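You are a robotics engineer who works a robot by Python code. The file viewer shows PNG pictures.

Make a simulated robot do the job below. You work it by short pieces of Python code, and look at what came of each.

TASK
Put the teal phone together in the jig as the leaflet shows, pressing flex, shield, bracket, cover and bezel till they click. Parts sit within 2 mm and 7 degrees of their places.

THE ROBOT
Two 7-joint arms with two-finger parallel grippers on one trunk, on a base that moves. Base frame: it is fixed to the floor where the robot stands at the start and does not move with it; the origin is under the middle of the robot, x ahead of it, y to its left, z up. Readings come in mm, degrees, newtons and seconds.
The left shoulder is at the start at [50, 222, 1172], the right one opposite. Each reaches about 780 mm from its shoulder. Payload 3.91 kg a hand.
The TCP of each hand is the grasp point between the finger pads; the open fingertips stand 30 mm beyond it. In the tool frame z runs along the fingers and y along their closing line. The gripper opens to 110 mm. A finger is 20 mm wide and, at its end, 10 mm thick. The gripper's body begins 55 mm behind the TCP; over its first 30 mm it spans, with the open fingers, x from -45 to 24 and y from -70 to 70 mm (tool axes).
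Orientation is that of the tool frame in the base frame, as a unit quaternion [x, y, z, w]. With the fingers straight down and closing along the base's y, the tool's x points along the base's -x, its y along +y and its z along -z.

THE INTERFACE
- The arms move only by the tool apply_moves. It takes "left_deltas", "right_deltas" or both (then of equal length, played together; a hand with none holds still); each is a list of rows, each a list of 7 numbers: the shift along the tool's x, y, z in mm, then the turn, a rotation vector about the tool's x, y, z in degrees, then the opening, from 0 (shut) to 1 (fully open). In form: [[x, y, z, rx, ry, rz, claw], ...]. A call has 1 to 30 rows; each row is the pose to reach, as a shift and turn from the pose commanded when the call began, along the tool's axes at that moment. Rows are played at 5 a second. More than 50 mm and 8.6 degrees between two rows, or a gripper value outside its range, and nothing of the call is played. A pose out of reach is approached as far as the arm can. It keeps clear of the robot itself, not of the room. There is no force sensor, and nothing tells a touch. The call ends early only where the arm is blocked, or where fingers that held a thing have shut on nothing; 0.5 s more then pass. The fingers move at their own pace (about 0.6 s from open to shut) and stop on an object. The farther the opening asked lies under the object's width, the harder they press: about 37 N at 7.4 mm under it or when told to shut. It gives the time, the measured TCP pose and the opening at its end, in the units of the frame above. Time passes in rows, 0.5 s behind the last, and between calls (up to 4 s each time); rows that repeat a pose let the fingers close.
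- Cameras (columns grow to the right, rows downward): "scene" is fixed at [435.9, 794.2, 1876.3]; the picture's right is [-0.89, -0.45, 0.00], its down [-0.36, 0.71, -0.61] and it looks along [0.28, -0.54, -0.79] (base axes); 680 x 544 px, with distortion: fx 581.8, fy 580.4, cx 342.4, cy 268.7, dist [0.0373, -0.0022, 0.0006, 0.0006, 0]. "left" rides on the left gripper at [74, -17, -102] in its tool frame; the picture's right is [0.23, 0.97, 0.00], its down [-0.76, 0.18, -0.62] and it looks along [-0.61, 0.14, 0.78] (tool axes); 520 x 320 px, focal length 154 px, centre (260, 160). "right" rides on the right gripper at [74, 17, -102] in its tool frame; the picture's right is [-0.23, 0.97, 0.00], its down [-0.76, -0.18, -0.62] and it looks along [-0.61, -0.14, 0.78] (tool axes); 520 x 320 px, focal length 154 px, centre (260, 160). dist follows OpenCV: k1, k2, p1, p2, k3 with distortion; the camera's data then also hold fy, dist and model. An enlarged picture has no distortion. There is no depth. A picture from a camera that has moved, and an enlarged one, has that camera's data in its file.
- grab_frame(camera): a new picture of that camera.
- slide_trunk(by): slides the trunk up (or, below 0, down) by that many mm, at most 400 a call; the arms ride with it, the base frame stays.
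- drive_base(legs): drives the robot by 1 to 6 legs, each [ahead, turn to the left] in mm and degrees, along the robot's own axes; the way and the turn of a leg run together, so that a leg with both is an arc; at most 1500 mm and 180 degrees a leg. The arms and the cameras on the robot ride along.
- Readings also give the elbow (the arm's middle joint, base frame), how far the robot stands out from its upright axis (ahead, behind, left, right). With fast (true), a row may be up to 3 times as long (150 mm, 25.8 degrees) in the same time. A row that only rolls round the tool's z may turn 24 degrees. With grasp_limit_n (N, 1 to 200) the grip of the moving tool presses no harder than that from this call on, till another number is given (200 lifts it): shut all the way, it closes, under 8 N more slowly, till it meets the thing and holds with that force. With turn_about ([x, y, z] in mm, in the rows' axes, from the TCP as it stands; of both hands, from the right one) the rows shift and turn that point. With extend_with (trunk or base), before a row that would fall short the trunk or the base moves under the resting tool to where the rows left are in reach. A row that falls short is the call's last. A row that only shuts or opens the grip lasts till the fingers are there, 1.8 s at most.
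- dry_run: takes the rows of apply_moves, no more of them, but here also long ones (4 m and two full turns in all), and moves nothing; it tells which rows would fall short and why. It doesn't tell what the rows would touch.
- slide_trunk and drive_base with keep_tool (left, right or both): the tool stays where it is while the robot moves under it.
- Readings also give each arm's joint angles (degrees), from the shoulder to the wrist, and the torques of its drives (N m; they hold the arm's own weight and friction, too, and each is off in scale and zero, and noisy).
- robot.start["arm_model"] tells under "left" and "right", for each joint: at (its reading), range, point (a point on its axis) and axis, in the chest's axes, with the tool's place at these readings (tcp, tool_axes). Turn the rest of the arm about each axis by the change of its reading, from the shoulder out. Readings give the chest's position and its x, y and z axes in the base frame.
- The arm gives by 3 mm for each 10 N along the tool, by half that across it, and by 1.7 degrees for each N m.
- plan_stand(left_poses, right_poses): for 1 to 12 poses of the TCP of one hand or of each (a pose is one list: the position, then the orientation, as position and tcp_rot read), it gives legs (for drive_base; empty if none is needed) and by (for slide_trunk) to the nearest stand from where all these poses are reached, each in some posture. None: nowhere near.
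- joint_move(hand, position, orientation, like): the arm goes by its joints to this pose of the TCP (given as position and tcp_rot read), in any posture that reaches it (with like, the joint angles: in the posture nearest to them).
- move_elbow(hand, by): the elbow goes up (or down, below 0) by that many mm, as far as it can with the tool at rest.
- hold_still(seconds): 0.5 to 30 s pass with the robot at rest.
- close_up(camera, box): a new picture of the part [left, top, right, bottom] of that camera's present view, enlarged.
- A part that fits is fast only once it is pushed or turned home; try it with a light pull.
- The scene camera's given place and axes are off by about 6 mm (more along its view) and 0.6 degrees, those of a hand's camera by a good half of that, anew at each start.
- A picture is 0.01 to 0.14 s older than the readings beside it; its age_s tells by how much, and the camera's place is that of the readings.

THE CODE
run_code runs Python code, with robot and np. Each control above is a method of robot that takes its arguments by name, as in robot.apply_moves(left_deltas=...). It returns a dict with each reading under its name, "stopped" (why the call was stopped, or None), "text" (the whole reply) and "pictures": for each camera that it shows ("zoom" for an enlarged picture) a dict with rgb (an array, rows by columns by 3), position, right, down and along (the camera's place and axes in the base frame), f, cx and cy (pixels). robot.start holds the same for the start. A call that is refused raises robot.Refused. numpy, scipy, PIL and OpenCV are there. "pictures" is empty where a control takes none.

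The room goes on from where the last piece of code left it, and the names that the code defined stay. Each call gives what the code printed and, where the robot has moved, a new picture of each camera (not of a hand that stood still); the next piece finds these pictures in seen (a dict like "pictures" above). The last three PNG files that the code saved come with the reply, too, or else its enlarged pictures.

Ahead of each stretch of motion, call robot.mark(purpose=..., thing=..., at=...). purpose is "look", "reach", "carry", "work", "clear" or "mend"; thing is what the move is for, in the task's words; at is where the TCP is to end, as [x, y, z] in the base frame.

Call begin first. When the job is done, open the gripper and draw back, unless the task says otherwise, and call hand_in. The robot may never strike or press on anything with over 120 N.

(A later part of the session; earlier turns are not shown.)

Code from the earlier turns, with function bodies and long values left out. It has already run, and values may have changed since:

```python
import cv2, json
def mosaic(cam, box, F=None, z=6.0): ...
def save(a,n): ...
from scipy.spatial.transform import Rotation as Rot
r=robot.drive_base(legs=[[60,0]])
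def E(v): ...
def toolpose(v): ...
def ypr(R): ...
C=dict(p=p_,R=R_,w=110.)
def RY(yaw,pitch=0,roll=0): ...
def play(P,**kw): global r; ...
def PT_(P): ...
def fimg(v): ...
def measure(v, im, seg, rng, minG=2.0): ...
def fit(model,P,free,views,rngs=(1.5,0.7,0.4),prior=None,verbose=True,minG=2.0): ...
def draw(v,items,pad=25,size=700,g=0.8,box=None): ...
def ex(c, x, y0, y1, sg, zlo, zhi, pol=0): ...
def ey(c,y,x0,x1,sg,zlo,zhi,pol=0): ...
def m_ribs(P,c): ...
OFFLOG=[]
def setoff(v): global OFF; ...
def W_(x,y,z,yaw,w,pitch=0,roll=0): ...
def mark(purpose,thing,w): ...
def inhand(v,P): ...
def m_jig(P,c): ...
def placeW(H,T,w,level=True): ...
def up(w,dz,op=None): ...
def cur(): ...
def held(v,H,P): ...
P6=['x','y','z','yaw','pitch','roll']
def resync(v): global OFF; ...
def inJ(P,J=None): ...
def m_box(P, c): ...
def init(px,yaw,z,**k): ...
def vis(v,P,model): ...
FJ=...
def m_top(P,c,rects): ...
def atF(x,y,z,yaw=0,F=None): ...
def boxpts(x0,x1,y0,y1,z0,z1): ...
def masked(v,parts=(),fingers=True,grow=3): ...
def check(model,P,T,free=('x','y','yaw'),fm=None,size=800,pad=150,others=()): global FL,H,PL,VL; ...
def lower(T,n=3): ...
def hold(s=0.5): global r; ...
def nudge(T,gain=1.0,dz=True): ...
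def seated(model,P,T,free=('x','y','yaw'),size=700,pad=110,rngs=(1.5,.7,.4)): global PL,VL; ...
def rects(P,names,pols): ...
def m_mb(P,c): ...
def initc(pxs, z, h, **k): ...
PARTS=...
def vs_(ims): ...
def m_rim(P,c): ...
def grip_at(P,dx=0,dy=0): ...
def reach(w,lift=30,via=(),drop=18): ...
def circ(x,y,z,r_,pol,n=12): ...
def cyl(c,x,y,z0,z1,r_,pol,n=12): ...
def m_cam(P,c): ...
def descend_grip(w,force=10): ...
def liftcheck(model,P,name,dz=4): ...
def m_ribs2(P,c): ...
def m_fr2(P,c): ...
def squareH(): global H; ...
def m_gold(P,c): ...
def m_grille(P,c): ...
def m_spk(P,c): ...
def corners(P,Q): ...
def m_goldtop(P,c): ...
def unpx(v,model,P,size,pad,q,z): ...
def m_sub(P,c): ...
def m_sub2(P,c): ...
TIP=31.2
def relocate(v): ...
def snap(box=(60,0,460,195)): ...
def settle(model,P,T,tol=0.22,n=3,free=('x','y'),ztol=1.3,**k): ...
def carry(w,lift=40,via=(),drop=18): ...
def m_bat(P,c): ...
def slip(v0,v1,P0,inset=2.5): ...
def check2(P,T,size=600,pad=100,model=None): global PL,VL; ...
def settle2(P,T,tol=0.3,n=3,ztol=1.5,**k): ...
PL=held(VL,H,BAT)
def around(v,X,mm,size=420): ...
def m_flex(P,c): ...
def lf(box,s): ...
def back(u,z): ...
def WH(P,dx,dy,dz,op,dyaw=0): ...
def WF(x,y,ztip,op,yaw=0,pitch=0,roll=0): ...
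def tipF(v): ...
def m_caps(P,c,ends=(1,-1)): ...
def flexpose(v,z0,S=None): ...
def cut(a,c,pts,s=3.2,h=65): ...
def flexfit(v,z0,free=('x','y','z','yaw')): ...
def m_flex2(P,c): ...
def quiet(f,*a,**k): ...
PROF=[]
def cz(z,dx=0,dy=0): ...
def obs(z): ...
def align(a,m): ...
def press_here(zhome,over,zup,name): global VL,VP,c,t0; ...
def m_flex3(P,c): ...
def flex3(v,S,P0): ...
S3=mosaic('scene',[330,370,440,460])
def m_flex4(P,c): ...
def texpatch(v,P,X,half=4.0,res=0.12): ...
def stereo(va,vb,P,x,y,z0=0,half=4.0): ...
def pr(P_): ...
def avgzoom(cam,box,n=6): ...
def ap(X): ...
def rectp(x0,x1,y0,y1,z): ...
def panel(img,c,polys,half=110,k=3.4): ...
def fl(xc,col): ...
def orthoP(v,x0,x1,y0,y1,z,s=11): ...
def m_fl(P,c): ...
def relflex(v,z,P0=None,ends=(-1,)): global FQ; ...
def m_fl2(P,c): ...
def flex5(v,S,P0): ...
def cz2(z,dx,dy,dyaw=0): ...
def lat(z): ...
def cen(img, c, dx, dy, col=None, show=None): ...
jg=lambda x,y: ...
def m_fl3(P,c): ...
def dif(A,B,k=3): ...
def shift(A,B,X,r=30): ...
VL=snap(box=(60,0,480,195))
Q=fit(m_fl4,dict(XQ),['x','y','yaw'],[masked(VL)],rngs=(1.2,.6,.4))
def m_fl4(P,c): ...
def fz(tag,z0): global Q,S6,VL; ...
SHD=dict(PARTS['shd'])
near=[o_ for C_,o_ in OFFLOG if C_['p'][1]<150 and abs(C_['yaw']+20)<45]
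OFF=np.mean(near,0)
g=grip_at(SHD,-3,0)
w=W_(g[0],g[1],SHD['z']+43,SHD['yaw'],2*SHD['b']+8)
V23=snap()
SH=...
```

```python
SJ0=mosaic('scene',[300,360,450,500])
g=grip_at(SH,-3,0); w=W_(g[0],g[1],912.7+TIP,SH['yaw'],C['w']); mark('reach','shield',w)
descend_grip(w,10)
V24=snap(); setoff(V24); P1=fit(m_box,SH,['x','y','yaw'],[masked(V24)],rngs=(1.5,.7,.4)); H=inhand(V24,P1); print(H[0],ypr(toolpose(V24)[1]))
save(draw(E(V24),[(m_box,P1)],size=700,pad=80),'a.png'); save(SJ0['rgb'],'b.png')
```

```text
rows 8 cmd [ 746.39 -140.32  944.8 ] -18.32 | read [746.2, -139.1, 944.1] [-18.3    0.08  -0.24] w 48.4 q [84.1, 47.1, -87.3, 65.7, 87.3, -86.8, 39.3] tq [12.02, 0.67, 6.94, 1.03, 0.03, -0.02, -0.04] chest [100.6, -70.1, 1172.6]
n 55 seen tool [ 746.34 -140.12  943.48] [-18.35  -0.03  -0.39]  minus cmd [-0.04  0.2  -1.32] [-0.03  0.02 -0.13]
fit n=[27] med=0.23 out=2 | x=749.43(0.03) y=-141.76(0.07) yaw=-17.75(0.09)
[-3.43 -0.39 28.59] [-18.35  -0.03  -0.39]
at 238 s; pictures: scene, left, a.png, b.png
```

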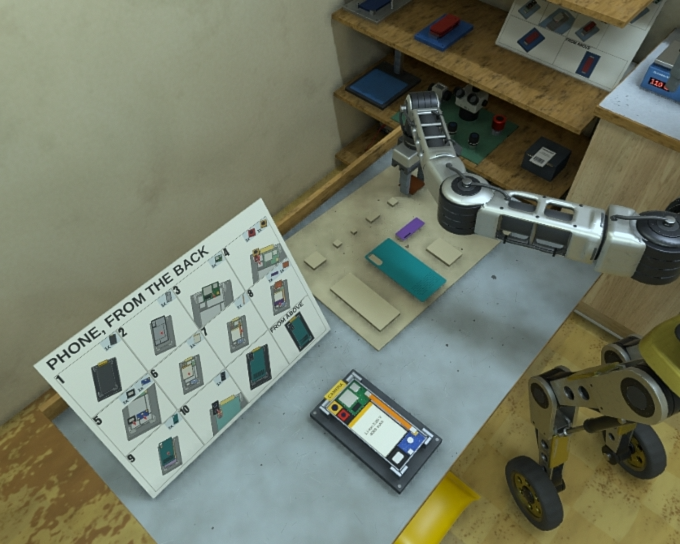

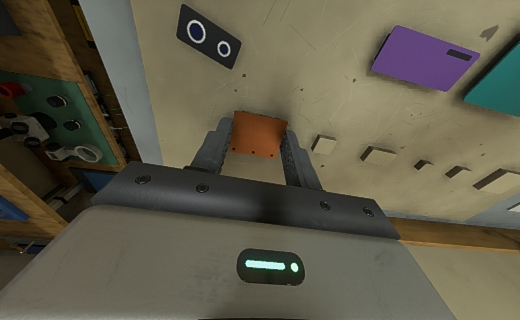

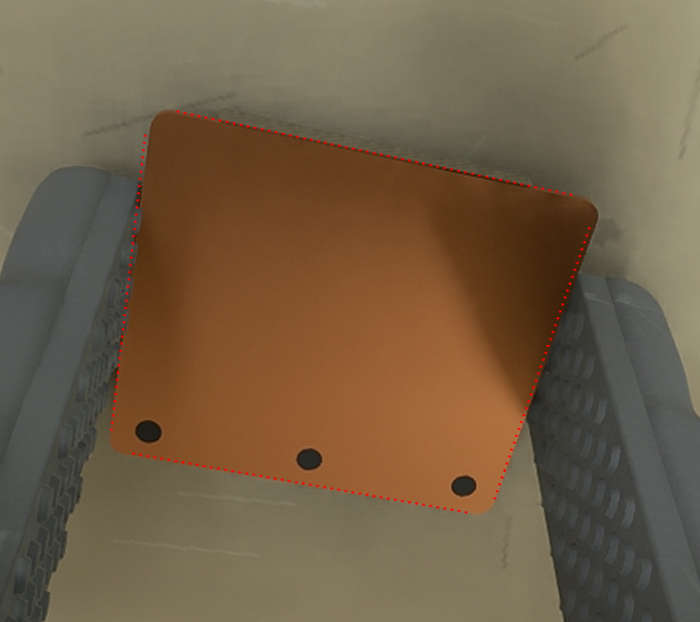

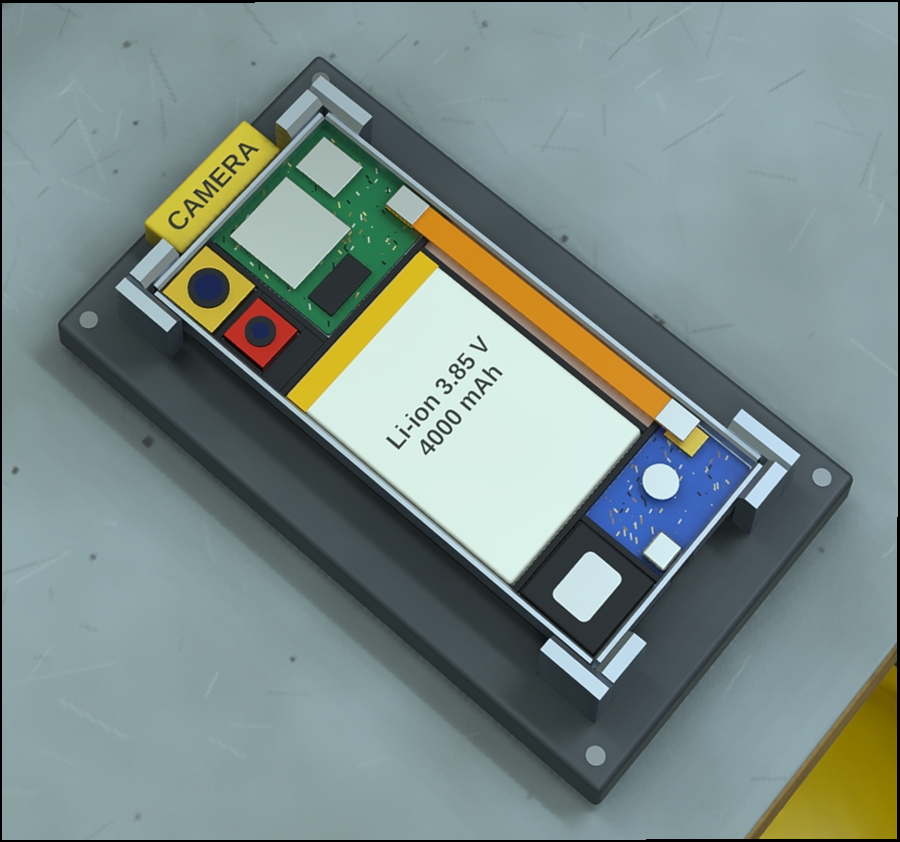

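```python
P2=fit(m_box,P1,P6,[masked(V24)],rngs=(1.5,.7,.4),prior={'pitch':1,'roll':1}); H=inhand(V24,P2); print(H[0],Rot.from_matrix(RY(0)@H[1]).as_euler('ZYX',degrees=True))
OFF=np.array([0.1,0,0.1,-0.1,0,0,-0.2])
TSH=atF(55.8,-11.1,5.5+TIP-H[0][2],yaw=.15)
w=placeW(H,TSH,0); mark('carry','shield',w); carry(up(w,6))
check2(SH,TSH,size=700); 
P3=fit(m_box,PL,P6,[masked(VL)],rngs=(1.5,.7,.4),prior={'pitch':1,'roll':1}); print('fit-target',inJ(P3,TSH))
S9=mosaic('scene',[300,360,450,500]); save(draw(E(S9),[(m_box,P3)],size=700,pad=120),'b.png')
FQ=fit(m_rim,FJ,['x','y','yaw'],[masked(VL,[P3])],rngs=(.8,.5,.3)); print('frame',inJ(FQ,FJ))
```

```text
fit n=[27] med=0.09 out=1 | x=749.50(0.13) y=-141.30(0.06) z=915.10(0.24) yaw=-18.76(0.15) pitch=-0.17(0.20) roll=-2.28(0.30)
[-3.35  0.07 28.38] [-0.41 -0.13 -1.89]
rows 23 cmd [624.71 402.91 970.04] -14.02 | read [625.0, 404.0, 971.4] [-14.14   0.03   0.23] w 48.3 q [89.9, 121.5, -91.9, 78.8, 90.1, -88.0, -17.7] tq [-2.11, 0.09, 7.54, 1.13, -0.05, 0.03, 0.01] chest [101.0, -69.5, 1171.5]
n 93 seen tool [624.73 402.65 970.92] [-14.13  -0.1    0.25]  minus cmd [ 0.03 -0.25  0.88] [-0.11 -0.1   0.05]
part - target [ 0.04 -0.14  6.79 -0.   -0.23 -1.65] | tips over floor 12.28
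fit n=[26] med=0.18 out=5 | x=626.45(0.62) y=401.35(0.25) z=945.26(1.08) yaw=-13.56(0.31) pitch=-0.04(0.88) roll=0.59(0.73)
fit-target [-1.37 -1.18  9.5   0.98 -0.04  0.59]
fit n=[15] med=0.26 out=0 | x=576.86(4.84) y=426.86(1.25) yaw=-14.53(0.04)
frame [ 0.   -0.18  0.    0.15  0.    0.  ]
at 243 s; pictures: scene, left, a.png, b.png
```

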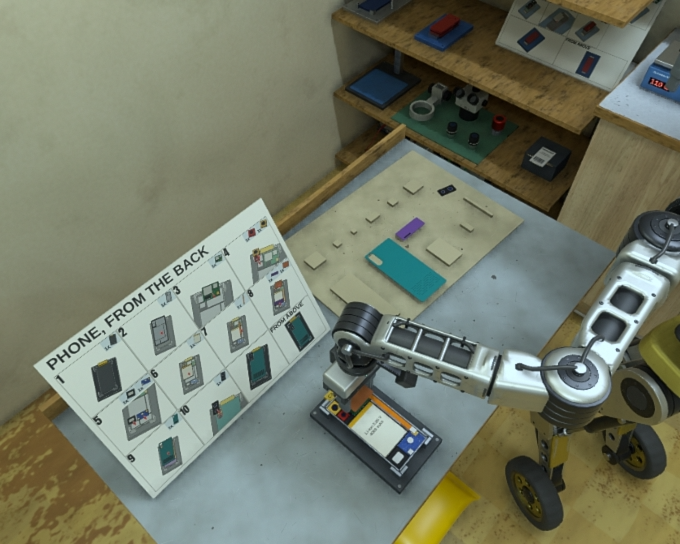

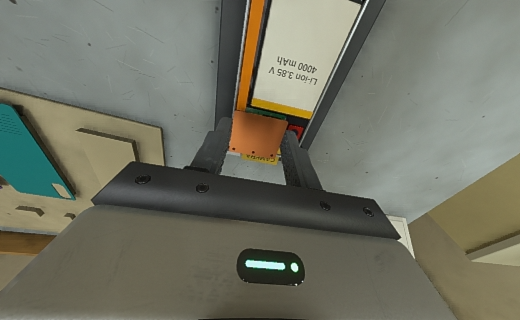

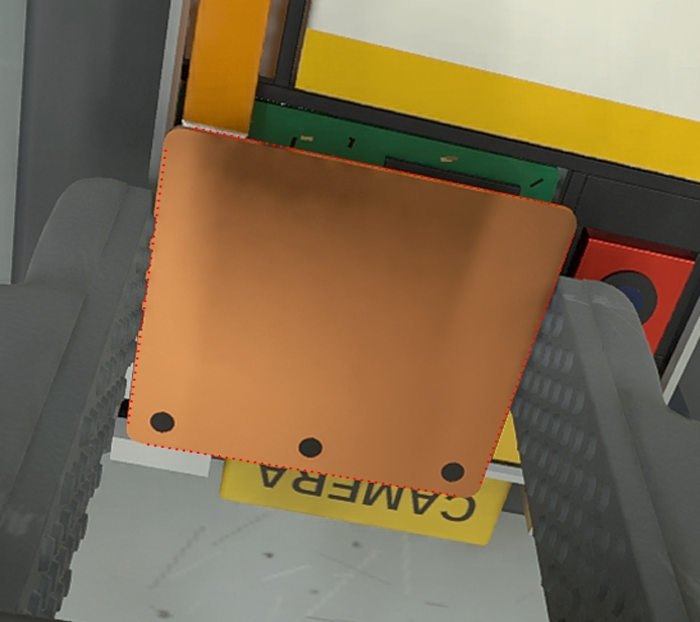

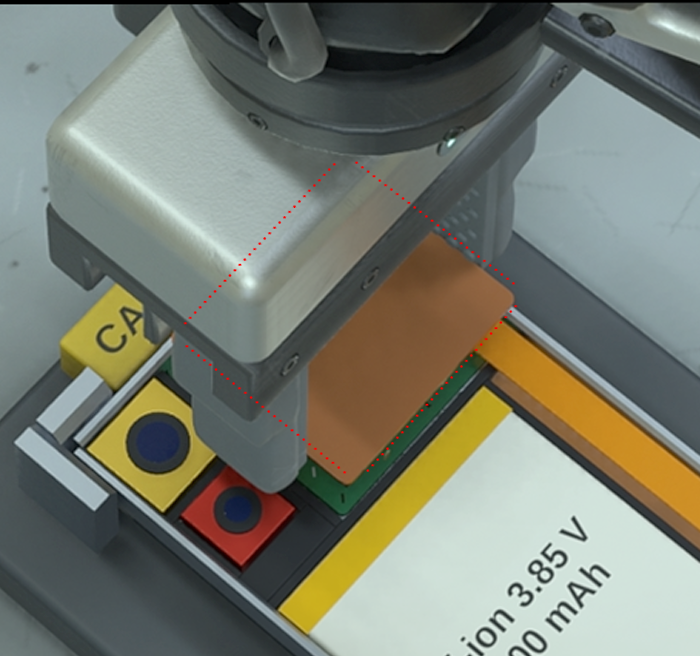

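```python
def m_shd(P,c):
    a,b,h=P['a'],P['b'],P['h']; pol=[-1,.2,.8]
    if c[2]>500: return [ex(c,-a,-b+11,b-3,-1,-h,0,pol),ey(c,b,-a+3,-a+8,1,-h,0,pol),ey(c,-b,-a+3,-a+16,-1,-h,0,pol)]
    return [ex(c,-a,-b+11,b-3,-1,-h,0,pol),ex(c,a,-b+3,-b+11,1,-h,0,pol),ex(c,a,-b+14,b-3,1,-h,0,[0,1,-1]),ey(c,b,-a+3,-a+6,1,-h,0,pol),ey(c,b,-a+12,a-14,1,-h,0,pol),ey(c,-b,-a+3,a-3,-1,-h,0,pol)]
P3=fit(m_shd,PL,P6,[E(VL),E(S9)],rngs=(1.0,.6,.4),prior={'pitch':2,'roll':2}); print('fit-target',inJ(P3,TSH), 'pred',inJ(PL,TSH))
save(np.hstack([cv2.resize(draw(E(VL),[(m_box,P3)],size=700,pad=60),(700,620)),cv2.resize(draw(E(S9),[(m_box,P3)],size=700,pad=40),(700,620))]),'a.png')
def m_rimS(P,c):
    b,h=P['b'],P['hw']; return m_rim(P,c)
FS=fit(m_rim,FJ,['x','y','yaw'],[E(SJ0)],rngs=(.8,.5,.3)); print('frame by scene',inJ(FS,FJ)); FS0=fit(m_rim,FJ,['x','y','yaw'],[E(S3)],rngs=(.8,.5,.3)); print('then',inJ(FS0,FJ))
```

```text
fit n=[32, 8] med=0.30 out=3 | x=627.39(0.08) y=402.07(0.04) z=943.57(0.17) yaw=-14.51(0.21) pitch=-0.24(0.17) roll=-1.48(0.39)
fit-target [-0.63 -0.25  7.8   0.03 -0.24 -1.48] pred [ 0.04 -0.14  6.79 -0.   -0.23 -1.65]
fit n=[28] med=0.26 out=0 | x=577.06(0.05) y=426.79(0.03) yaw=-14.52(0.05)
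frame by scene [ 0.21 -0.2   0.    0.16  0.    0.  ]
fit n=[19] med=0.16 out=0 | x=576.86(0.07) y=426.89(0.04) yaw=-14.54(0.06)
then [-0.01 -0.16  0.    0.14  0.    0.  ]
at 243 s; pictures: a.png
```

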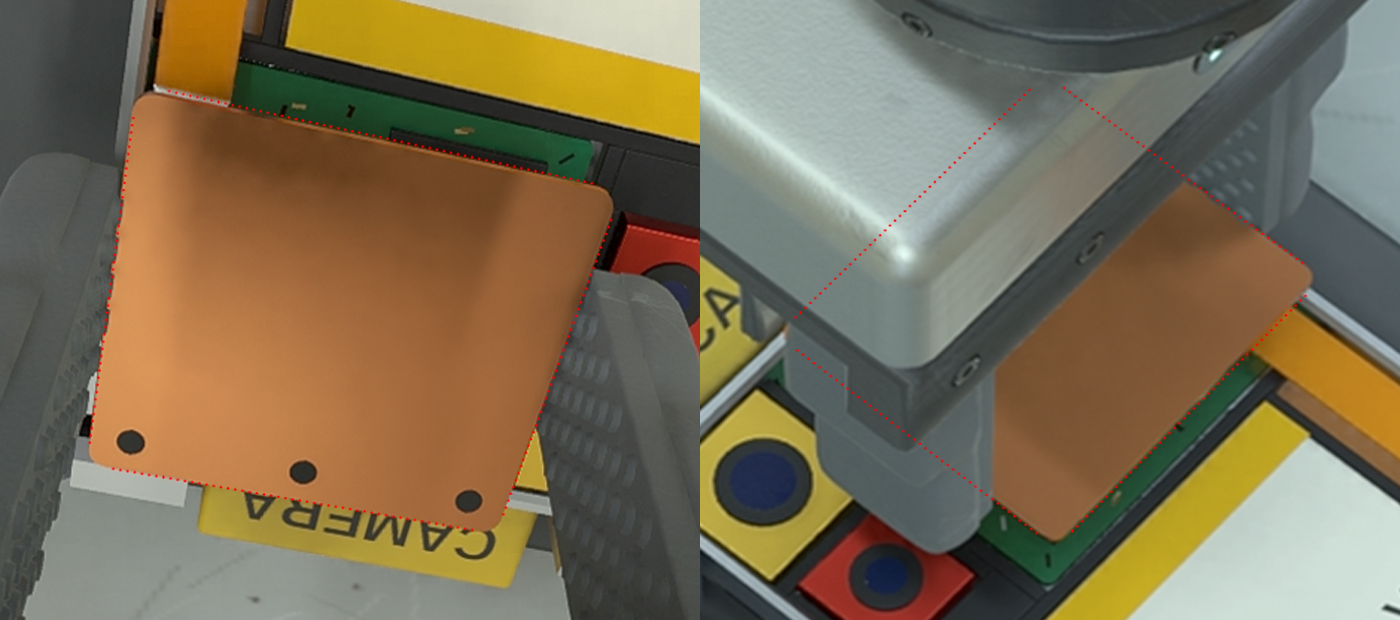

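```python
TSH=atF(55.85,-10.8,5.6+TIP-H[0][2],yaw=.15)
w,P=lower(TSH); play(P); check2(SH,TSH,size=700)
S9=mosaic('scene',[300,360,450,500]); P3=fit(m_shd,dict(PL,h=.6),P6,[E(VL),E(S9)],rngs=(1.0,.6,.4),prior={'pitch':2,'roll':2}); print('fit-target',inJ(P3,TSH))
```

```text
rows 3 cmd [624.83 403.33 963.35] -14.02 | read [625.1, 402.8, 964.5] [-14.14   0.03   0.23] w 48.3 q [90.2, 121.5, -93.3, 78.6, 90.2, -86.8, -17.8] tq [-2.49, -0.79, 7.92, 0.76, 0.06, -0.08, -0.03] chest [101.0, -69.6, 1171.5]
n 88 seen tool [624.37 403.3  963.82] [-14.11  -0.11   0.25]  minus cmd [-0.46 -0.03  0.47] [-0.09 -0.11  0.05]
part - target [-0.51  0.1  -0.41  0.01 -0.24 -1.64] | tips over floor 5.18
fit n=[34, 8] med=0.21 out=8 | x=627.22(0.07) y=402.39(0.03) z=936.49(0.12) yaw=-13.78(0.15) pitch=-2.35(0.14) roll=0.83(0.31)
fit-target [-0.93 -0.28  0.62  0.76 -2.35  0.83]
at 244 s; pictures: scene, left, a.png
```

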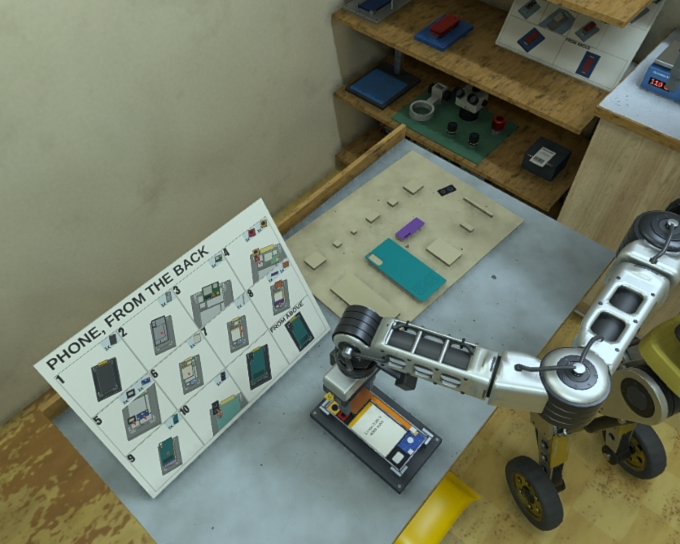

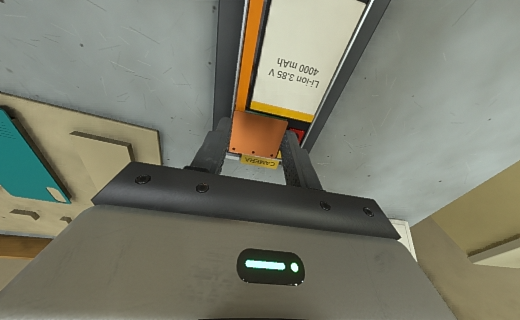

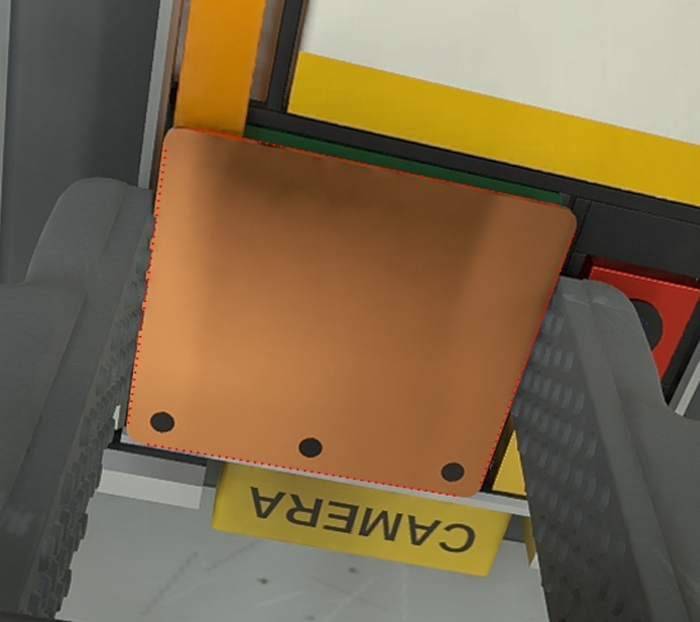

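```python
c=cur(); mark('clear','shield',up(c,4)); play([up(c,0,56),up(c,0,56),up(c,1.5,56),up(c,5,56)])
VL=snap(box=(60,0,480,195)); setoff(VL); S9=mosaic('scene',[300,360,450,500])
def m_shd2(P,c):
    a,b,h=P['a'],P['b'],P['h']; pol=[-1,.2,.8]
    if c[2]>500: return [ex(c,-a,-b+11,b-3,-1,-h,0,pol),ey(c,b,-a+3,-a+8,1,-h,0,pol),ey(c,-b,-a+3,-a+16,-1,-h,0,pol)]
    return [ex(c,-a,-b+11,b-3,-1,-h,0,pol),ex(c,a,-b+3,b-3,1,-h,0,pol),ey(c,b,-a+3,a-3,1,-h,0,pol),ey(c,-b,-a+3,a-3,-1,-h,0,pol)]
Ps=fit(m_shd2,dict(SH,h=.6,**atF(55.2,-10.8,6.0)),['x','y','z','yaw'],[masked(VL),E(S9)],rngs=(1.5,.7,.4)); print(inJ(Ps,FJ))
Ps2=fit(m_shd2,Ps,P6,[masked(VL),E(S9)],rngs=(.7,.4)); print(inJ(Ps2,FJ))
save(draw(E(VL),[(m_box,Ps)],size=800,pad=90),'a.png'); save(np.hstack([S9['rgb'][50:720,100:820],dif(S9,SJ0,2)[50:720,100:820]]),'b.png'); VS0,SS0=VL,S9
```

```text
rows 4 cmd [624.83 403.33 968.35] -14.02 | read [625.7, 402.8, 969.5] [-14.14   0.03   0.23] w 56.5 q [89.9, 121.5, -92.3, 78.7, 90.2, -87.5, -17.8] tq [-2.79, -0.09, 7.6, 0.88, 0.0, -0.07, -0.03] chest [101.1, -69.6, 1171.5]
n 89 seen tool [624.62 403.18 968.63] [-14.11  -0.15   0.25]  minus cmd [-0.21 -0.15  0.28] [-0.09 -0.15  0.05]
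fit n=[38, 7] med=0.37 out=5 | x=627.79(0.05) y=401.92(0.02) z=935.07(0.12) yaw=-14.19(0.08)
[ 55.58 -11.4    7.63   0.49   0.     0.  ]
fit n=[38, 7] med=0.18 out=1 | x=627.64(0.06) y=401.92(0.02) z=935.20(0.11) yaw=-14.07(0.11) pitch=0.91(0.12) roll=0.32(0.24)
[ 55.44 -11.43   7.75   0.62   0.91   0.32]
at 246 s; pictures: scene, left, a.png, b.png
```

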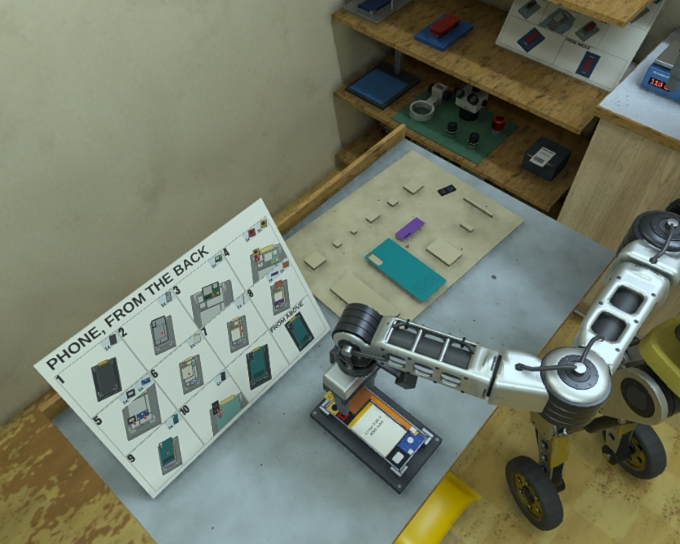

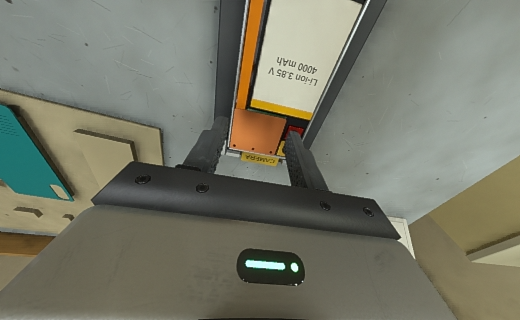

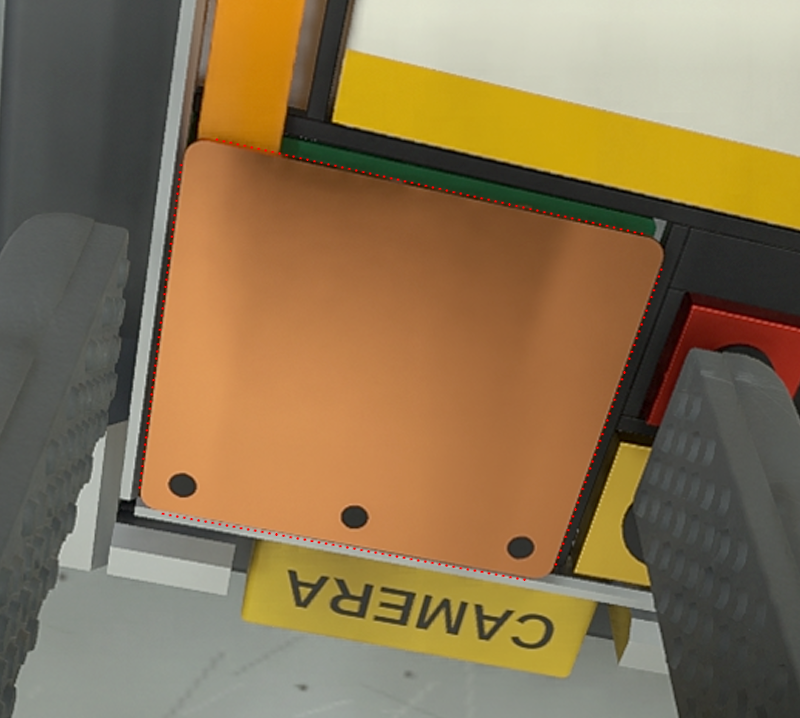

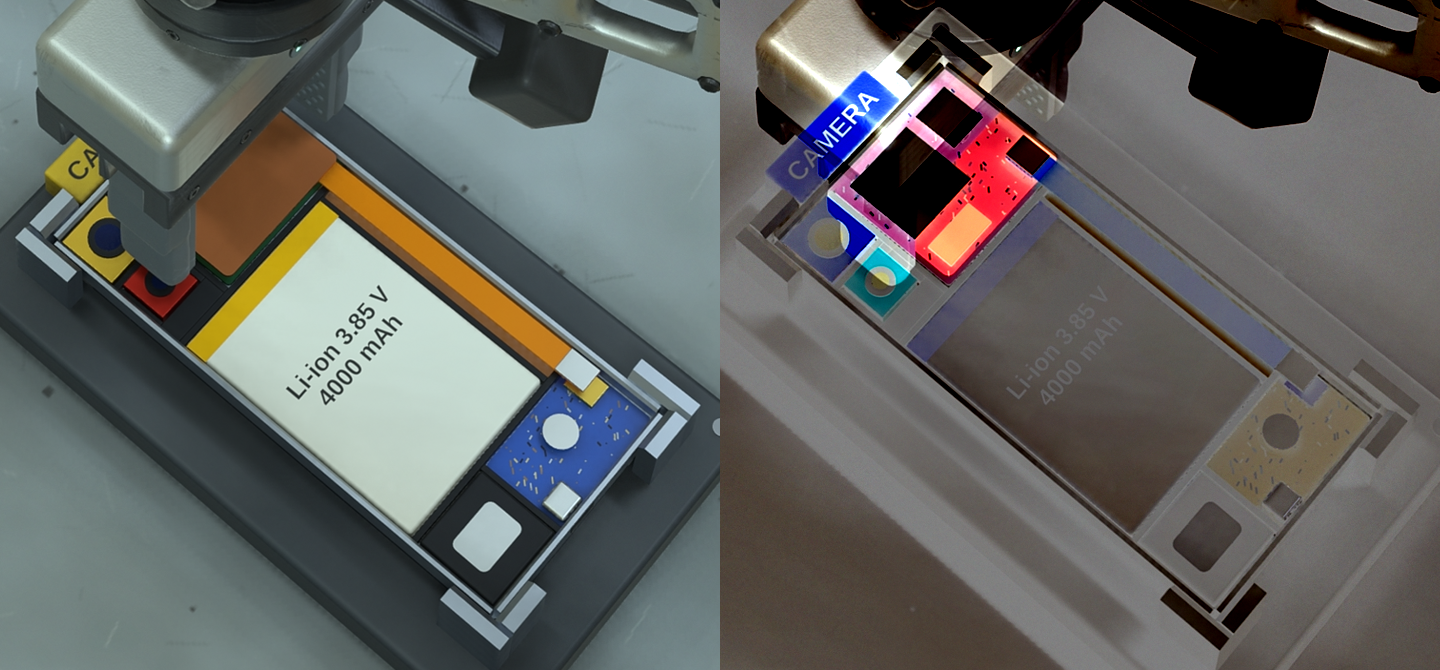

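```python
def m_top4(P,c):
    a,b=P['a'],P['b']; pol=P['pc']; m=P.get('m',3)
    return [ex(c,s*a,-b+m,b-m,s,0,0,pol) for s in (1,-1)]+[ey(c,s*b,-a+m,a-m,s,0,0,pol) for s in (1,-1)]
SH2=fit(m_top4,dict(SH,pc=[-1,.5,.5]),['x','y','yaw','a','b'],[masked(V23)],rngs=(1.0,.6,.4))
def m_shd2(P,c):
    a,b=P['a'],P['b']; pol=P['pc']
    if c[2]>500: return [ex(c,-a,-b+11,b-3,-1,0,0,pol),ey(c,b,-a+3,-a+8,1,0,0,pol),ey(c,-b,-a+3,-a+16,-1,0,0,pol)]
    return [ex(c,-a,-b+11,b-3,-1,0,0,pol),ex(c,a,-b+3,b-3,1,0,0,pol),ey(c,b,-a+3,a-3,1,0,0,pol),ey(c,-b,-a+3,a-3,-1,0,0,pol)]
Ps=fit(m_shd2,dict(SH2,**atF(55.4,-11.2,6.5)),['x','y','z','yaw'],[masked(VL),E(S9)],rngs=(1.5,.7,.4)); print(inJ(Ps,FJ))
Ps2=fit(m_shd2,Ps,P6,[masked(VL),E(S9)],rngs=(.7,.4)); print(inJ(Ps2,FJ))
save(draw(E(VL),[(m_top4,Ps2)],size=1000,pad=40),'a.png'); save(draw(E(S9),[(m_top4,Ps2)],size=900,pad=30),'b.png'); save(draw(E(V23),[(m_top4,SH2)],size=900,pad=30),'c.png')
```

```text
fit n=[39] med=0.08 out=0 | x=749.44(0.02) y=-141.29(0.03) yaw=-18.45(0.07) a=22.19(0.02) b=24.60(0.03)
fit n=[38, 7] med=0.42 out=1 | x=628.00(0.05) y=401.95(0.03) z=934.30(0.11) yaw=-14.22(0.09)
[ 55.78 -11.32   6.85   0.46   0.     0.  ]
fit n=[38, 7] med=0.18 out=0 | x=627.88(0.05) y=401.94(0.02) z=934.51(0.10) yaw=-14.11(0.09) pitch=0.48(0.11) roll=0.23(0.22)
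[ 55.67 -11.35   7.07   0.57   0.48   0.23]
at 246 s; pictures: a.png, b.png, c.png
```

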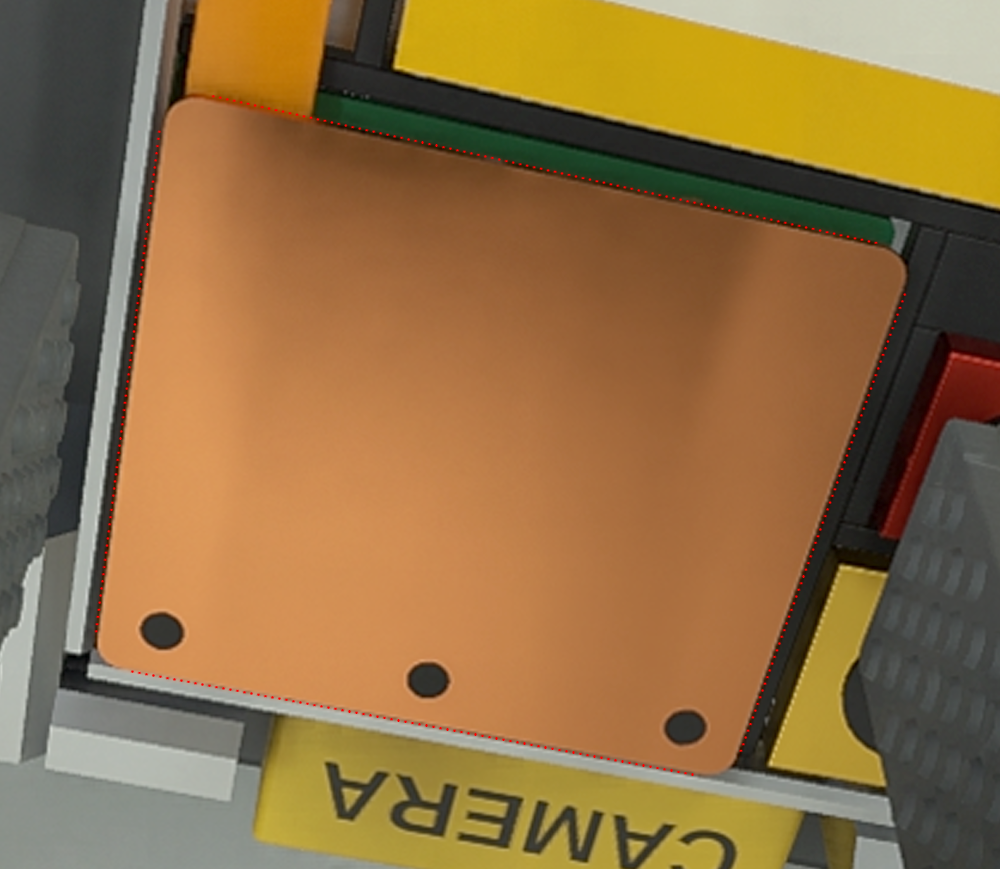

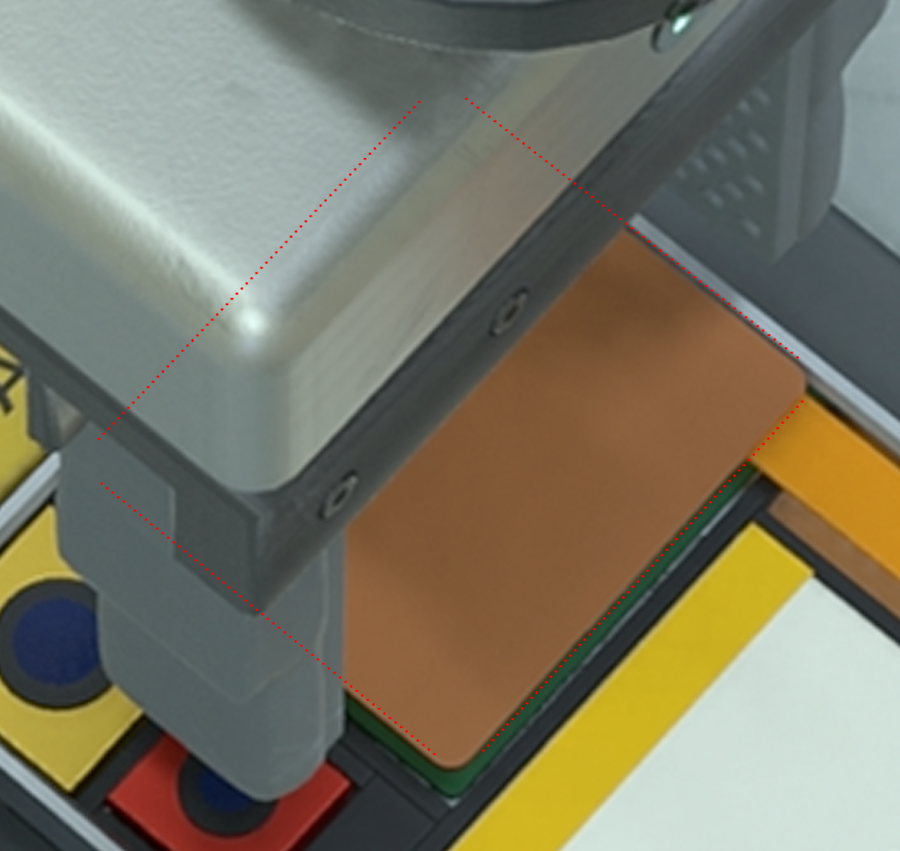

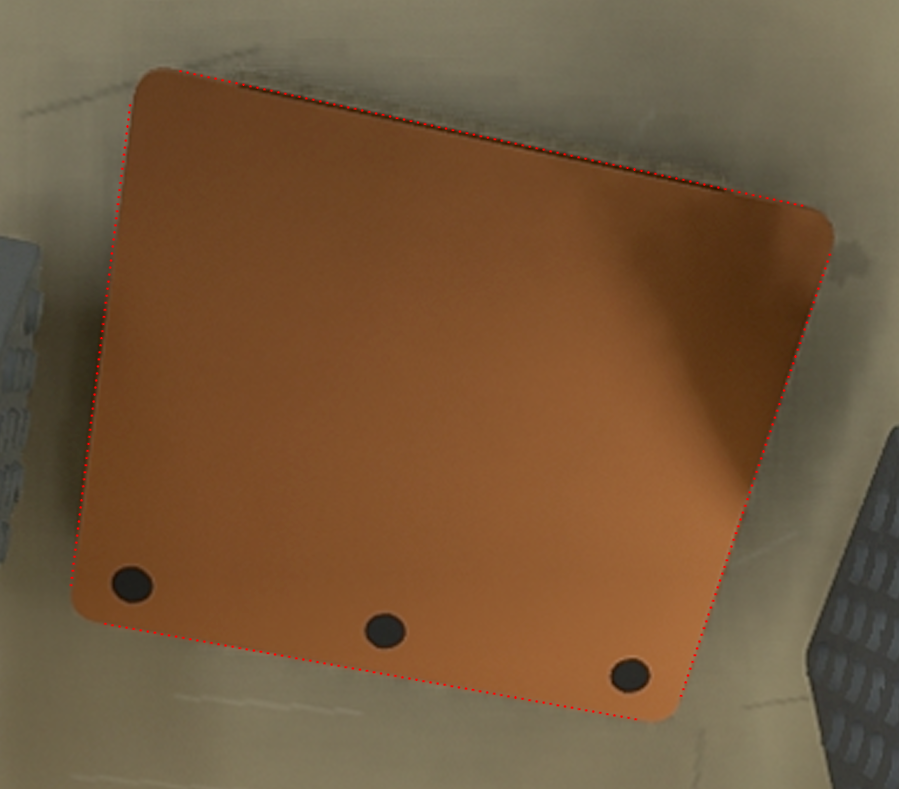

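```python
SH2.update(a=21.95,b=24.48)
def m_shd2(P,c):
    a,b=P['a'],P['b']; pol=P['pc']
    if c[2]>500: return [ex(c,-a,y,y+4,-1,0,0,pol) for y in range(-13,20,4)]+[ey(c,b,-a+x,-a+x+2,1,0,0,pol) for x in (3,5)]+[ey(c,-b,-a+x,-a+x+3,-1,0,0,pol) for x in (3,6,9)]
    return [ex(c,-a,-b+11,b-3,-1,0,0,pol),ex(c,a,-b+3,b-3,1,0,0,pol),ey(c,b,-a+3,a-3,1,0,0,pol),ey(c,-b,-a+3,a-3,-1,0,0,pol)]
def pz(tag,model,P0,z0):
    global VL,S9
    VL=quiet(snap,box=(60,0,480,195)); S9=mosaic('scene',[300,360,450,500])
    Q=quiet(fit,model,dict(P0,z=FJ['z']+z0,pitch=0.,roll=0.),['x','y','z','yaw'],[masked(VL),E(S9)],rngs=(1.2,.6,.4))
    print(tag,'tips',tipF(VL),'cmdz',round(C['p'][2]-TIP-FJ['z'],2),'tq',r['left_joint torques'][:3],'part',inJ(Q,FJ)[:4]); return Q
Ps=pz('float',m_shd2,dict(Ps,a=21.95,b=24.48,pc=[-1,.1,.9]),6.2)
t0=tipF(VL); c=cur(); w=up(cz(7.2,55.6-t0[0],-11.2-t0[1]),0,14); mark('work','shield',up(w,-2.5))
play([up((c+w)/2,1,14),up(w,1),w]); Ps=pz('above',m_shd2,Ps,6.2)
t0=tipF(VL); c=cur()
quiet(play,[cz(6.1,-.1,.1),cz(5.2,-.3,.3)]); Ps=pz('half',m_shd2,Ps,5.6)
save(draw(E(VL),[(m_top4,Ps)],size=700,pad=90),'a.png'); save(draw(E(S9),[(m_top4,Ps)],size=700,pad=60),'b.png')
```

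```text
float tips [ 52.29 -10.84   9.98] cmdz 9.71 tq [-2.79, -0.09, 7.6] part [ 55.25 -11.41   7.79   0.47]
rows 3 cmd [627.94 402.14 965.57] -14.02 | read [627.0, 403.8, 966.8] [-14.01   0.14   0.21] w 41.8 q [90.0, 120.8, -93.0, 78.0, 90.3, -87.0, -17.8] tq [-2.17, -0.82, 7.56, 0.84, 0.01, -0.03, -0.02] chest [101.1, -69.6, 1171.5]
above tips [ 55.16 -10.54   6.57] cmdz 6.93 tq [-2.17, -0.82, 7.56] part [ 55.38 -10.98   7.65   0.57]
half tips [ 55.03 -10.49   5.86] cmdz 5.56 tq [-2.07, -1.04, 6.98] part [ 55.35 -11.39   7.46   0.4 ]
at 249 s; pictures: scene, left, a.png, b.png
```

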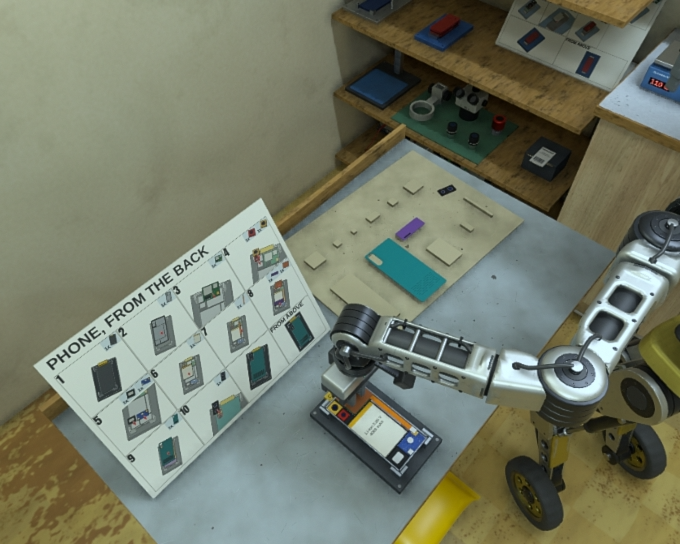

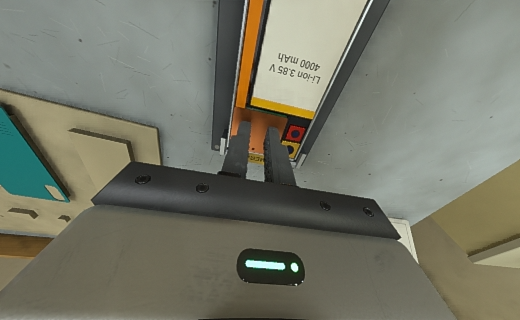

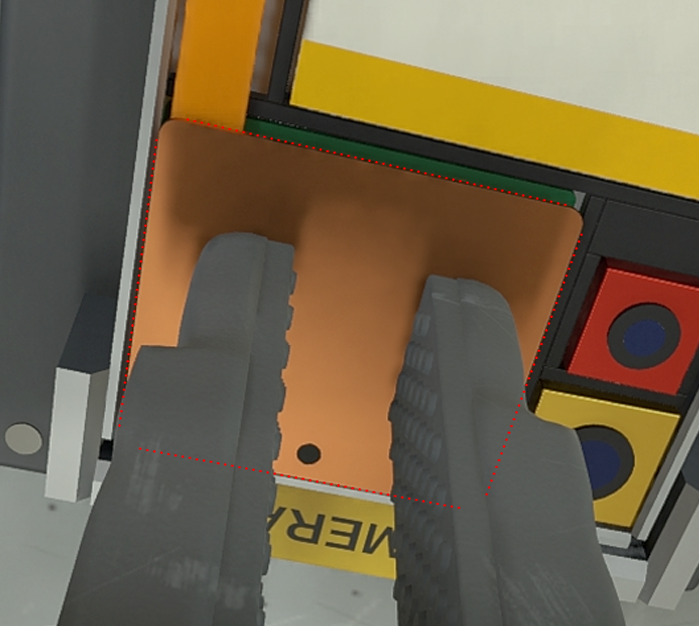

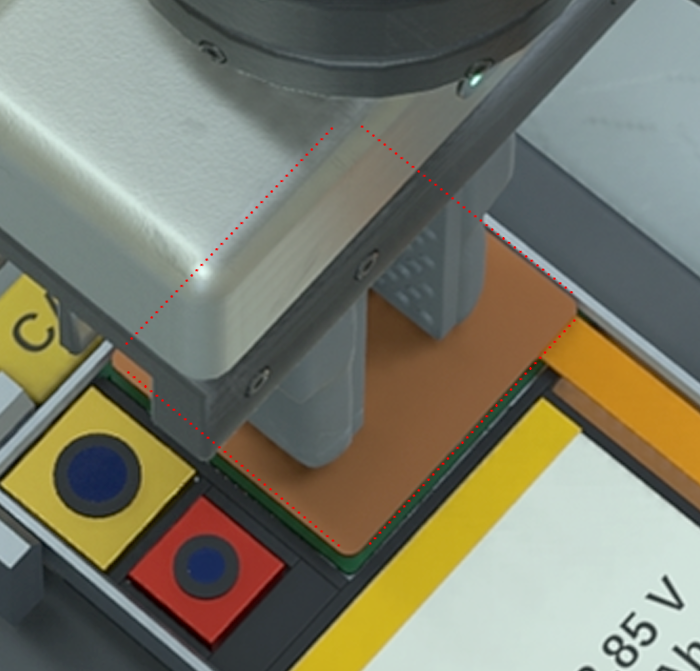

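```python
ims=[]
for v_ in (VS0,VL,SS0,S9,SJ0):
    im,rect=orthoP(v_,28,86,-42,18,5.6,9.5); rect(-80+.2,78.25,-36.02,36,(0,255,255)); ims.append(np.rot90(im))
ims.append(np.zeros_like(ims[0]))
save(np.vstack([np.hstack(ims[:3]),np.hstack(ims[3:])]),'a.png')
for v_ in (VS0,VL):
    for z_ in (6.2,):
        Q_=fit(m_box,dict(Ps,z=FJ['z']+z_,h=.8,a=22,b=24.5,pol=[-1,.1,.9],m=3),['x','y','yaw'],[masked(v_)],rngs=(1.2,.6,.4)); print(inJ(Q_,FJ))
        Q_=fit(m_box,Q_,['x','y','yaw','a','b'],[masked(v_)],rngs=(.6,.4)); print(inJ(Q_,FJ))
print(shift(SS0,S9,(34,11,6),14), shift(SS0,S9,(-56,-31,5),22), shift(SJ0,SS0,(-56,-31,5),22))
```

```text
fit n=[40] med=0.30 out=0 | x=628.37(0.02) y=401.67(0.02) yaw=-14.22(0.08)
[ 56.22 -11.49   6.2    0.47   0.     0.  ]
fit n=[40] med=0.07 out=0 | x=628.47(0.02) y=401.90(0.02) yaw=-14.22(0.06) a=22.08(0.02) b=24.79(0.02)
[ 56.25 -11.24   6.2    0.46   0.     0.  ]
fit n=[22] med=0.18 out=3 | x=628.30(0.02) y=401.69(0.03) yaw=-14.36(0.10)
[ 56.14 -11.49   6.2    0.32   0.     0.  ]
fit n=[22] med=0.08 out=0 | x=628.43(0.03) y=401.89(0.03) yaw=-14.34(0.09) a=22.09(0.03) b=24.73(0.02)
[ 56.22 -11.27   6.2    0.34   0.     0.  ]
(array([-0.03, -0.01], dtype=float32), 0.993) (array([0., 0.], dtype=float32), 1.0) (array([0.01, 0.02], dtype=float32), 0.996)
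at 249 s; pictures: a.png
```

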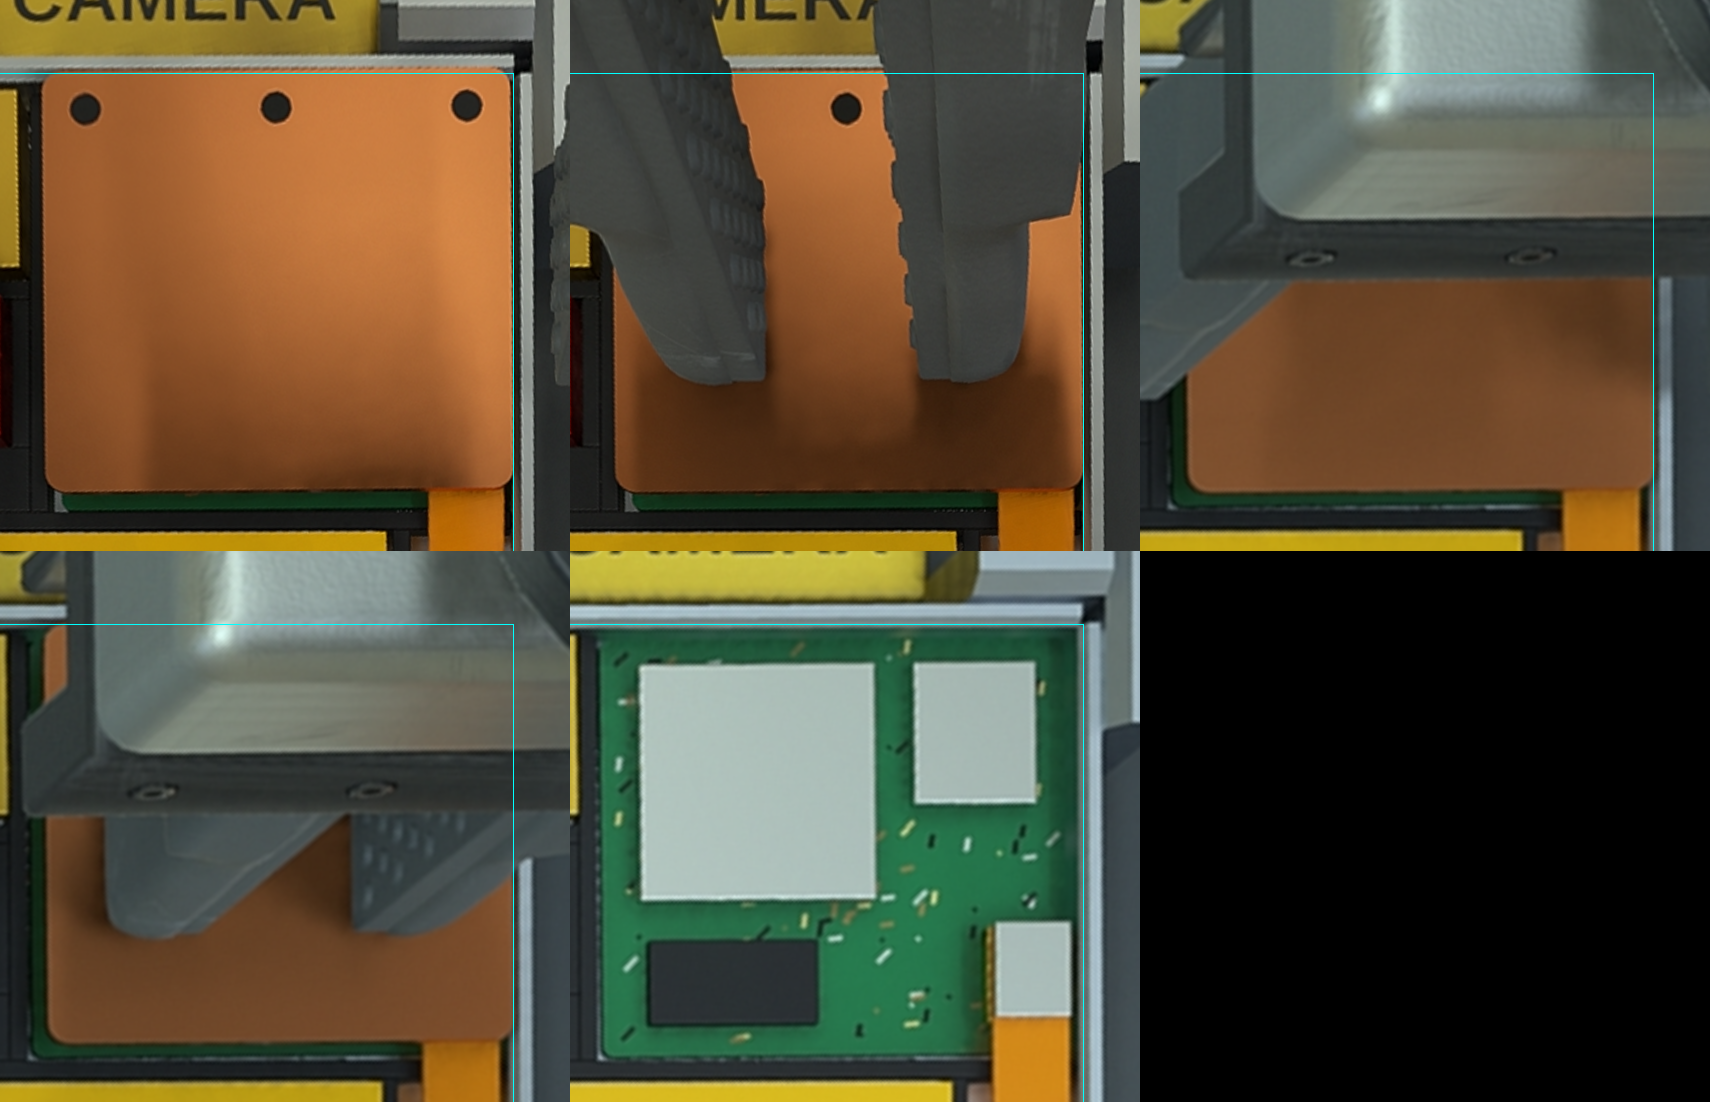

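```python
def osh(A,B,box,z):
    f=lambda v: cv2.cvtColor(orthoP(v,*box,z,10)[0],cv2.COLOR_RGB2GRAY).astype(np.float32)
    a_,b_=f(A),f(B); hpf=lambda g: cv2.GaussianBlur(g,(0,0),1.5)-cv2.GaussianBlur(g,(0,0),12)
    try: cc,M=cv2.findTransformECC(hpf(a_),hpf(b_),np.eye(2,3,dtype=np.float32),cv2.MOTION_TRANSLATION,(3,200,1e-6),None,5)
    except Exception as e_: return None
    return np.round([M[0,2]/10,-M[1,2]/10,cc],2)
for k in range(1,8):
    print(k,round(tipF(PROF[k])[2],2),*[(n,osh(PROF[0],PROF[k],b,z)) for n,b,z in [('mainlow',(35,48,-12,13),2),('mainmid',(47,60,0,14),2.3),('maintop',(66,77.5,2,13.5),2.3),('sub',(-79,-56,-8,5),1),('red',(40,56,18,34),4)]])
save(np.hstack([np.rot90(orthoP(PROF[k],20,86,-42,38,2.3,8)[0]) for k in (0,3,7)]),'a.png')
```

```text
1 4.71 ('mainlow', array([0.01, 0.03, 1.  ])) ('mainmid', array([0.01, 0.01, 1.  ])) ('maintop', array([ 0.1 , -0.01,  1.  ])) ('sub', array([0.  , 0.08, 1.  ])) ('red', array([-0.  ,  0.03,  0.99]))
2 3.81 ('mainlow', array([ 0.06, -0.04,  0.98])) ('mainmid', array([ 0.15, -0.1 ,  0.98])) ('maintop', array([ 0.65, -0.18,  0.99])) ('sub', array([0.  , 0.05, 1.  ])) ('red', array([-0.  ,  0.01,  1.  ]))
3 3.52 ('mainlow', array([ 0.08, -0.02,  0.98])) ('mainmid', array([ 0.19, -0.1 ,  0.97])) ('maintop', array([ 0.78, -0.18,  0.99])) ('sub', array([0.01, 0.08, 1.  ])) ('red', array([-0.  ,  0.03,  1.  ]))
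4 3.53 ('mainlow', array([ 0.07, -0.03,  0.98])) ('mainmid', array([ 0.18, -0.11,  0.98])) ('maintop', array([ 0.77, -0.2 ,  0.99])) ('sub', array([0.  , 0.07, 1.  ])) ('red', array([-0.01,  0.02,  1.  ]))
5 3.33 ('mainlow', array([ 0.06, -0.04,  0.98])) ('mainmid', array([ 0.17, -0.12,  0.98])) ('maintop', array([ 0.78, -0.21,  0.99])) ('sub', array([-0.01,  0.05,  1.  ])) ('red', array([-0.01, -0.01,  0.99]))
6 3.12 ('mainlow', array([ 0.03, -0.01,  0.98])) ('mainmid', array([ 0.14, -0.11,  0.97])) ('maintop', array([ 0.76, -0.19,  0.99])) ('sub', array([0.01, 0.09, 1.  ])) ('red', array([-0.02,  0.01,  0.99]))
7 2.87 ('mainlow', array([-0.02, -0.01,  0.98])) ('mainmid', array([ 0.08, -0.1 ,  0.98])) ('maintop', array([ 0.69, -0.18,  0.99])) ('sub', array([-0. ,  0.1,  1. ])) ('red', array([-0.05, -0.01,  0.99]))
at 249 s; pictures: a.png
```

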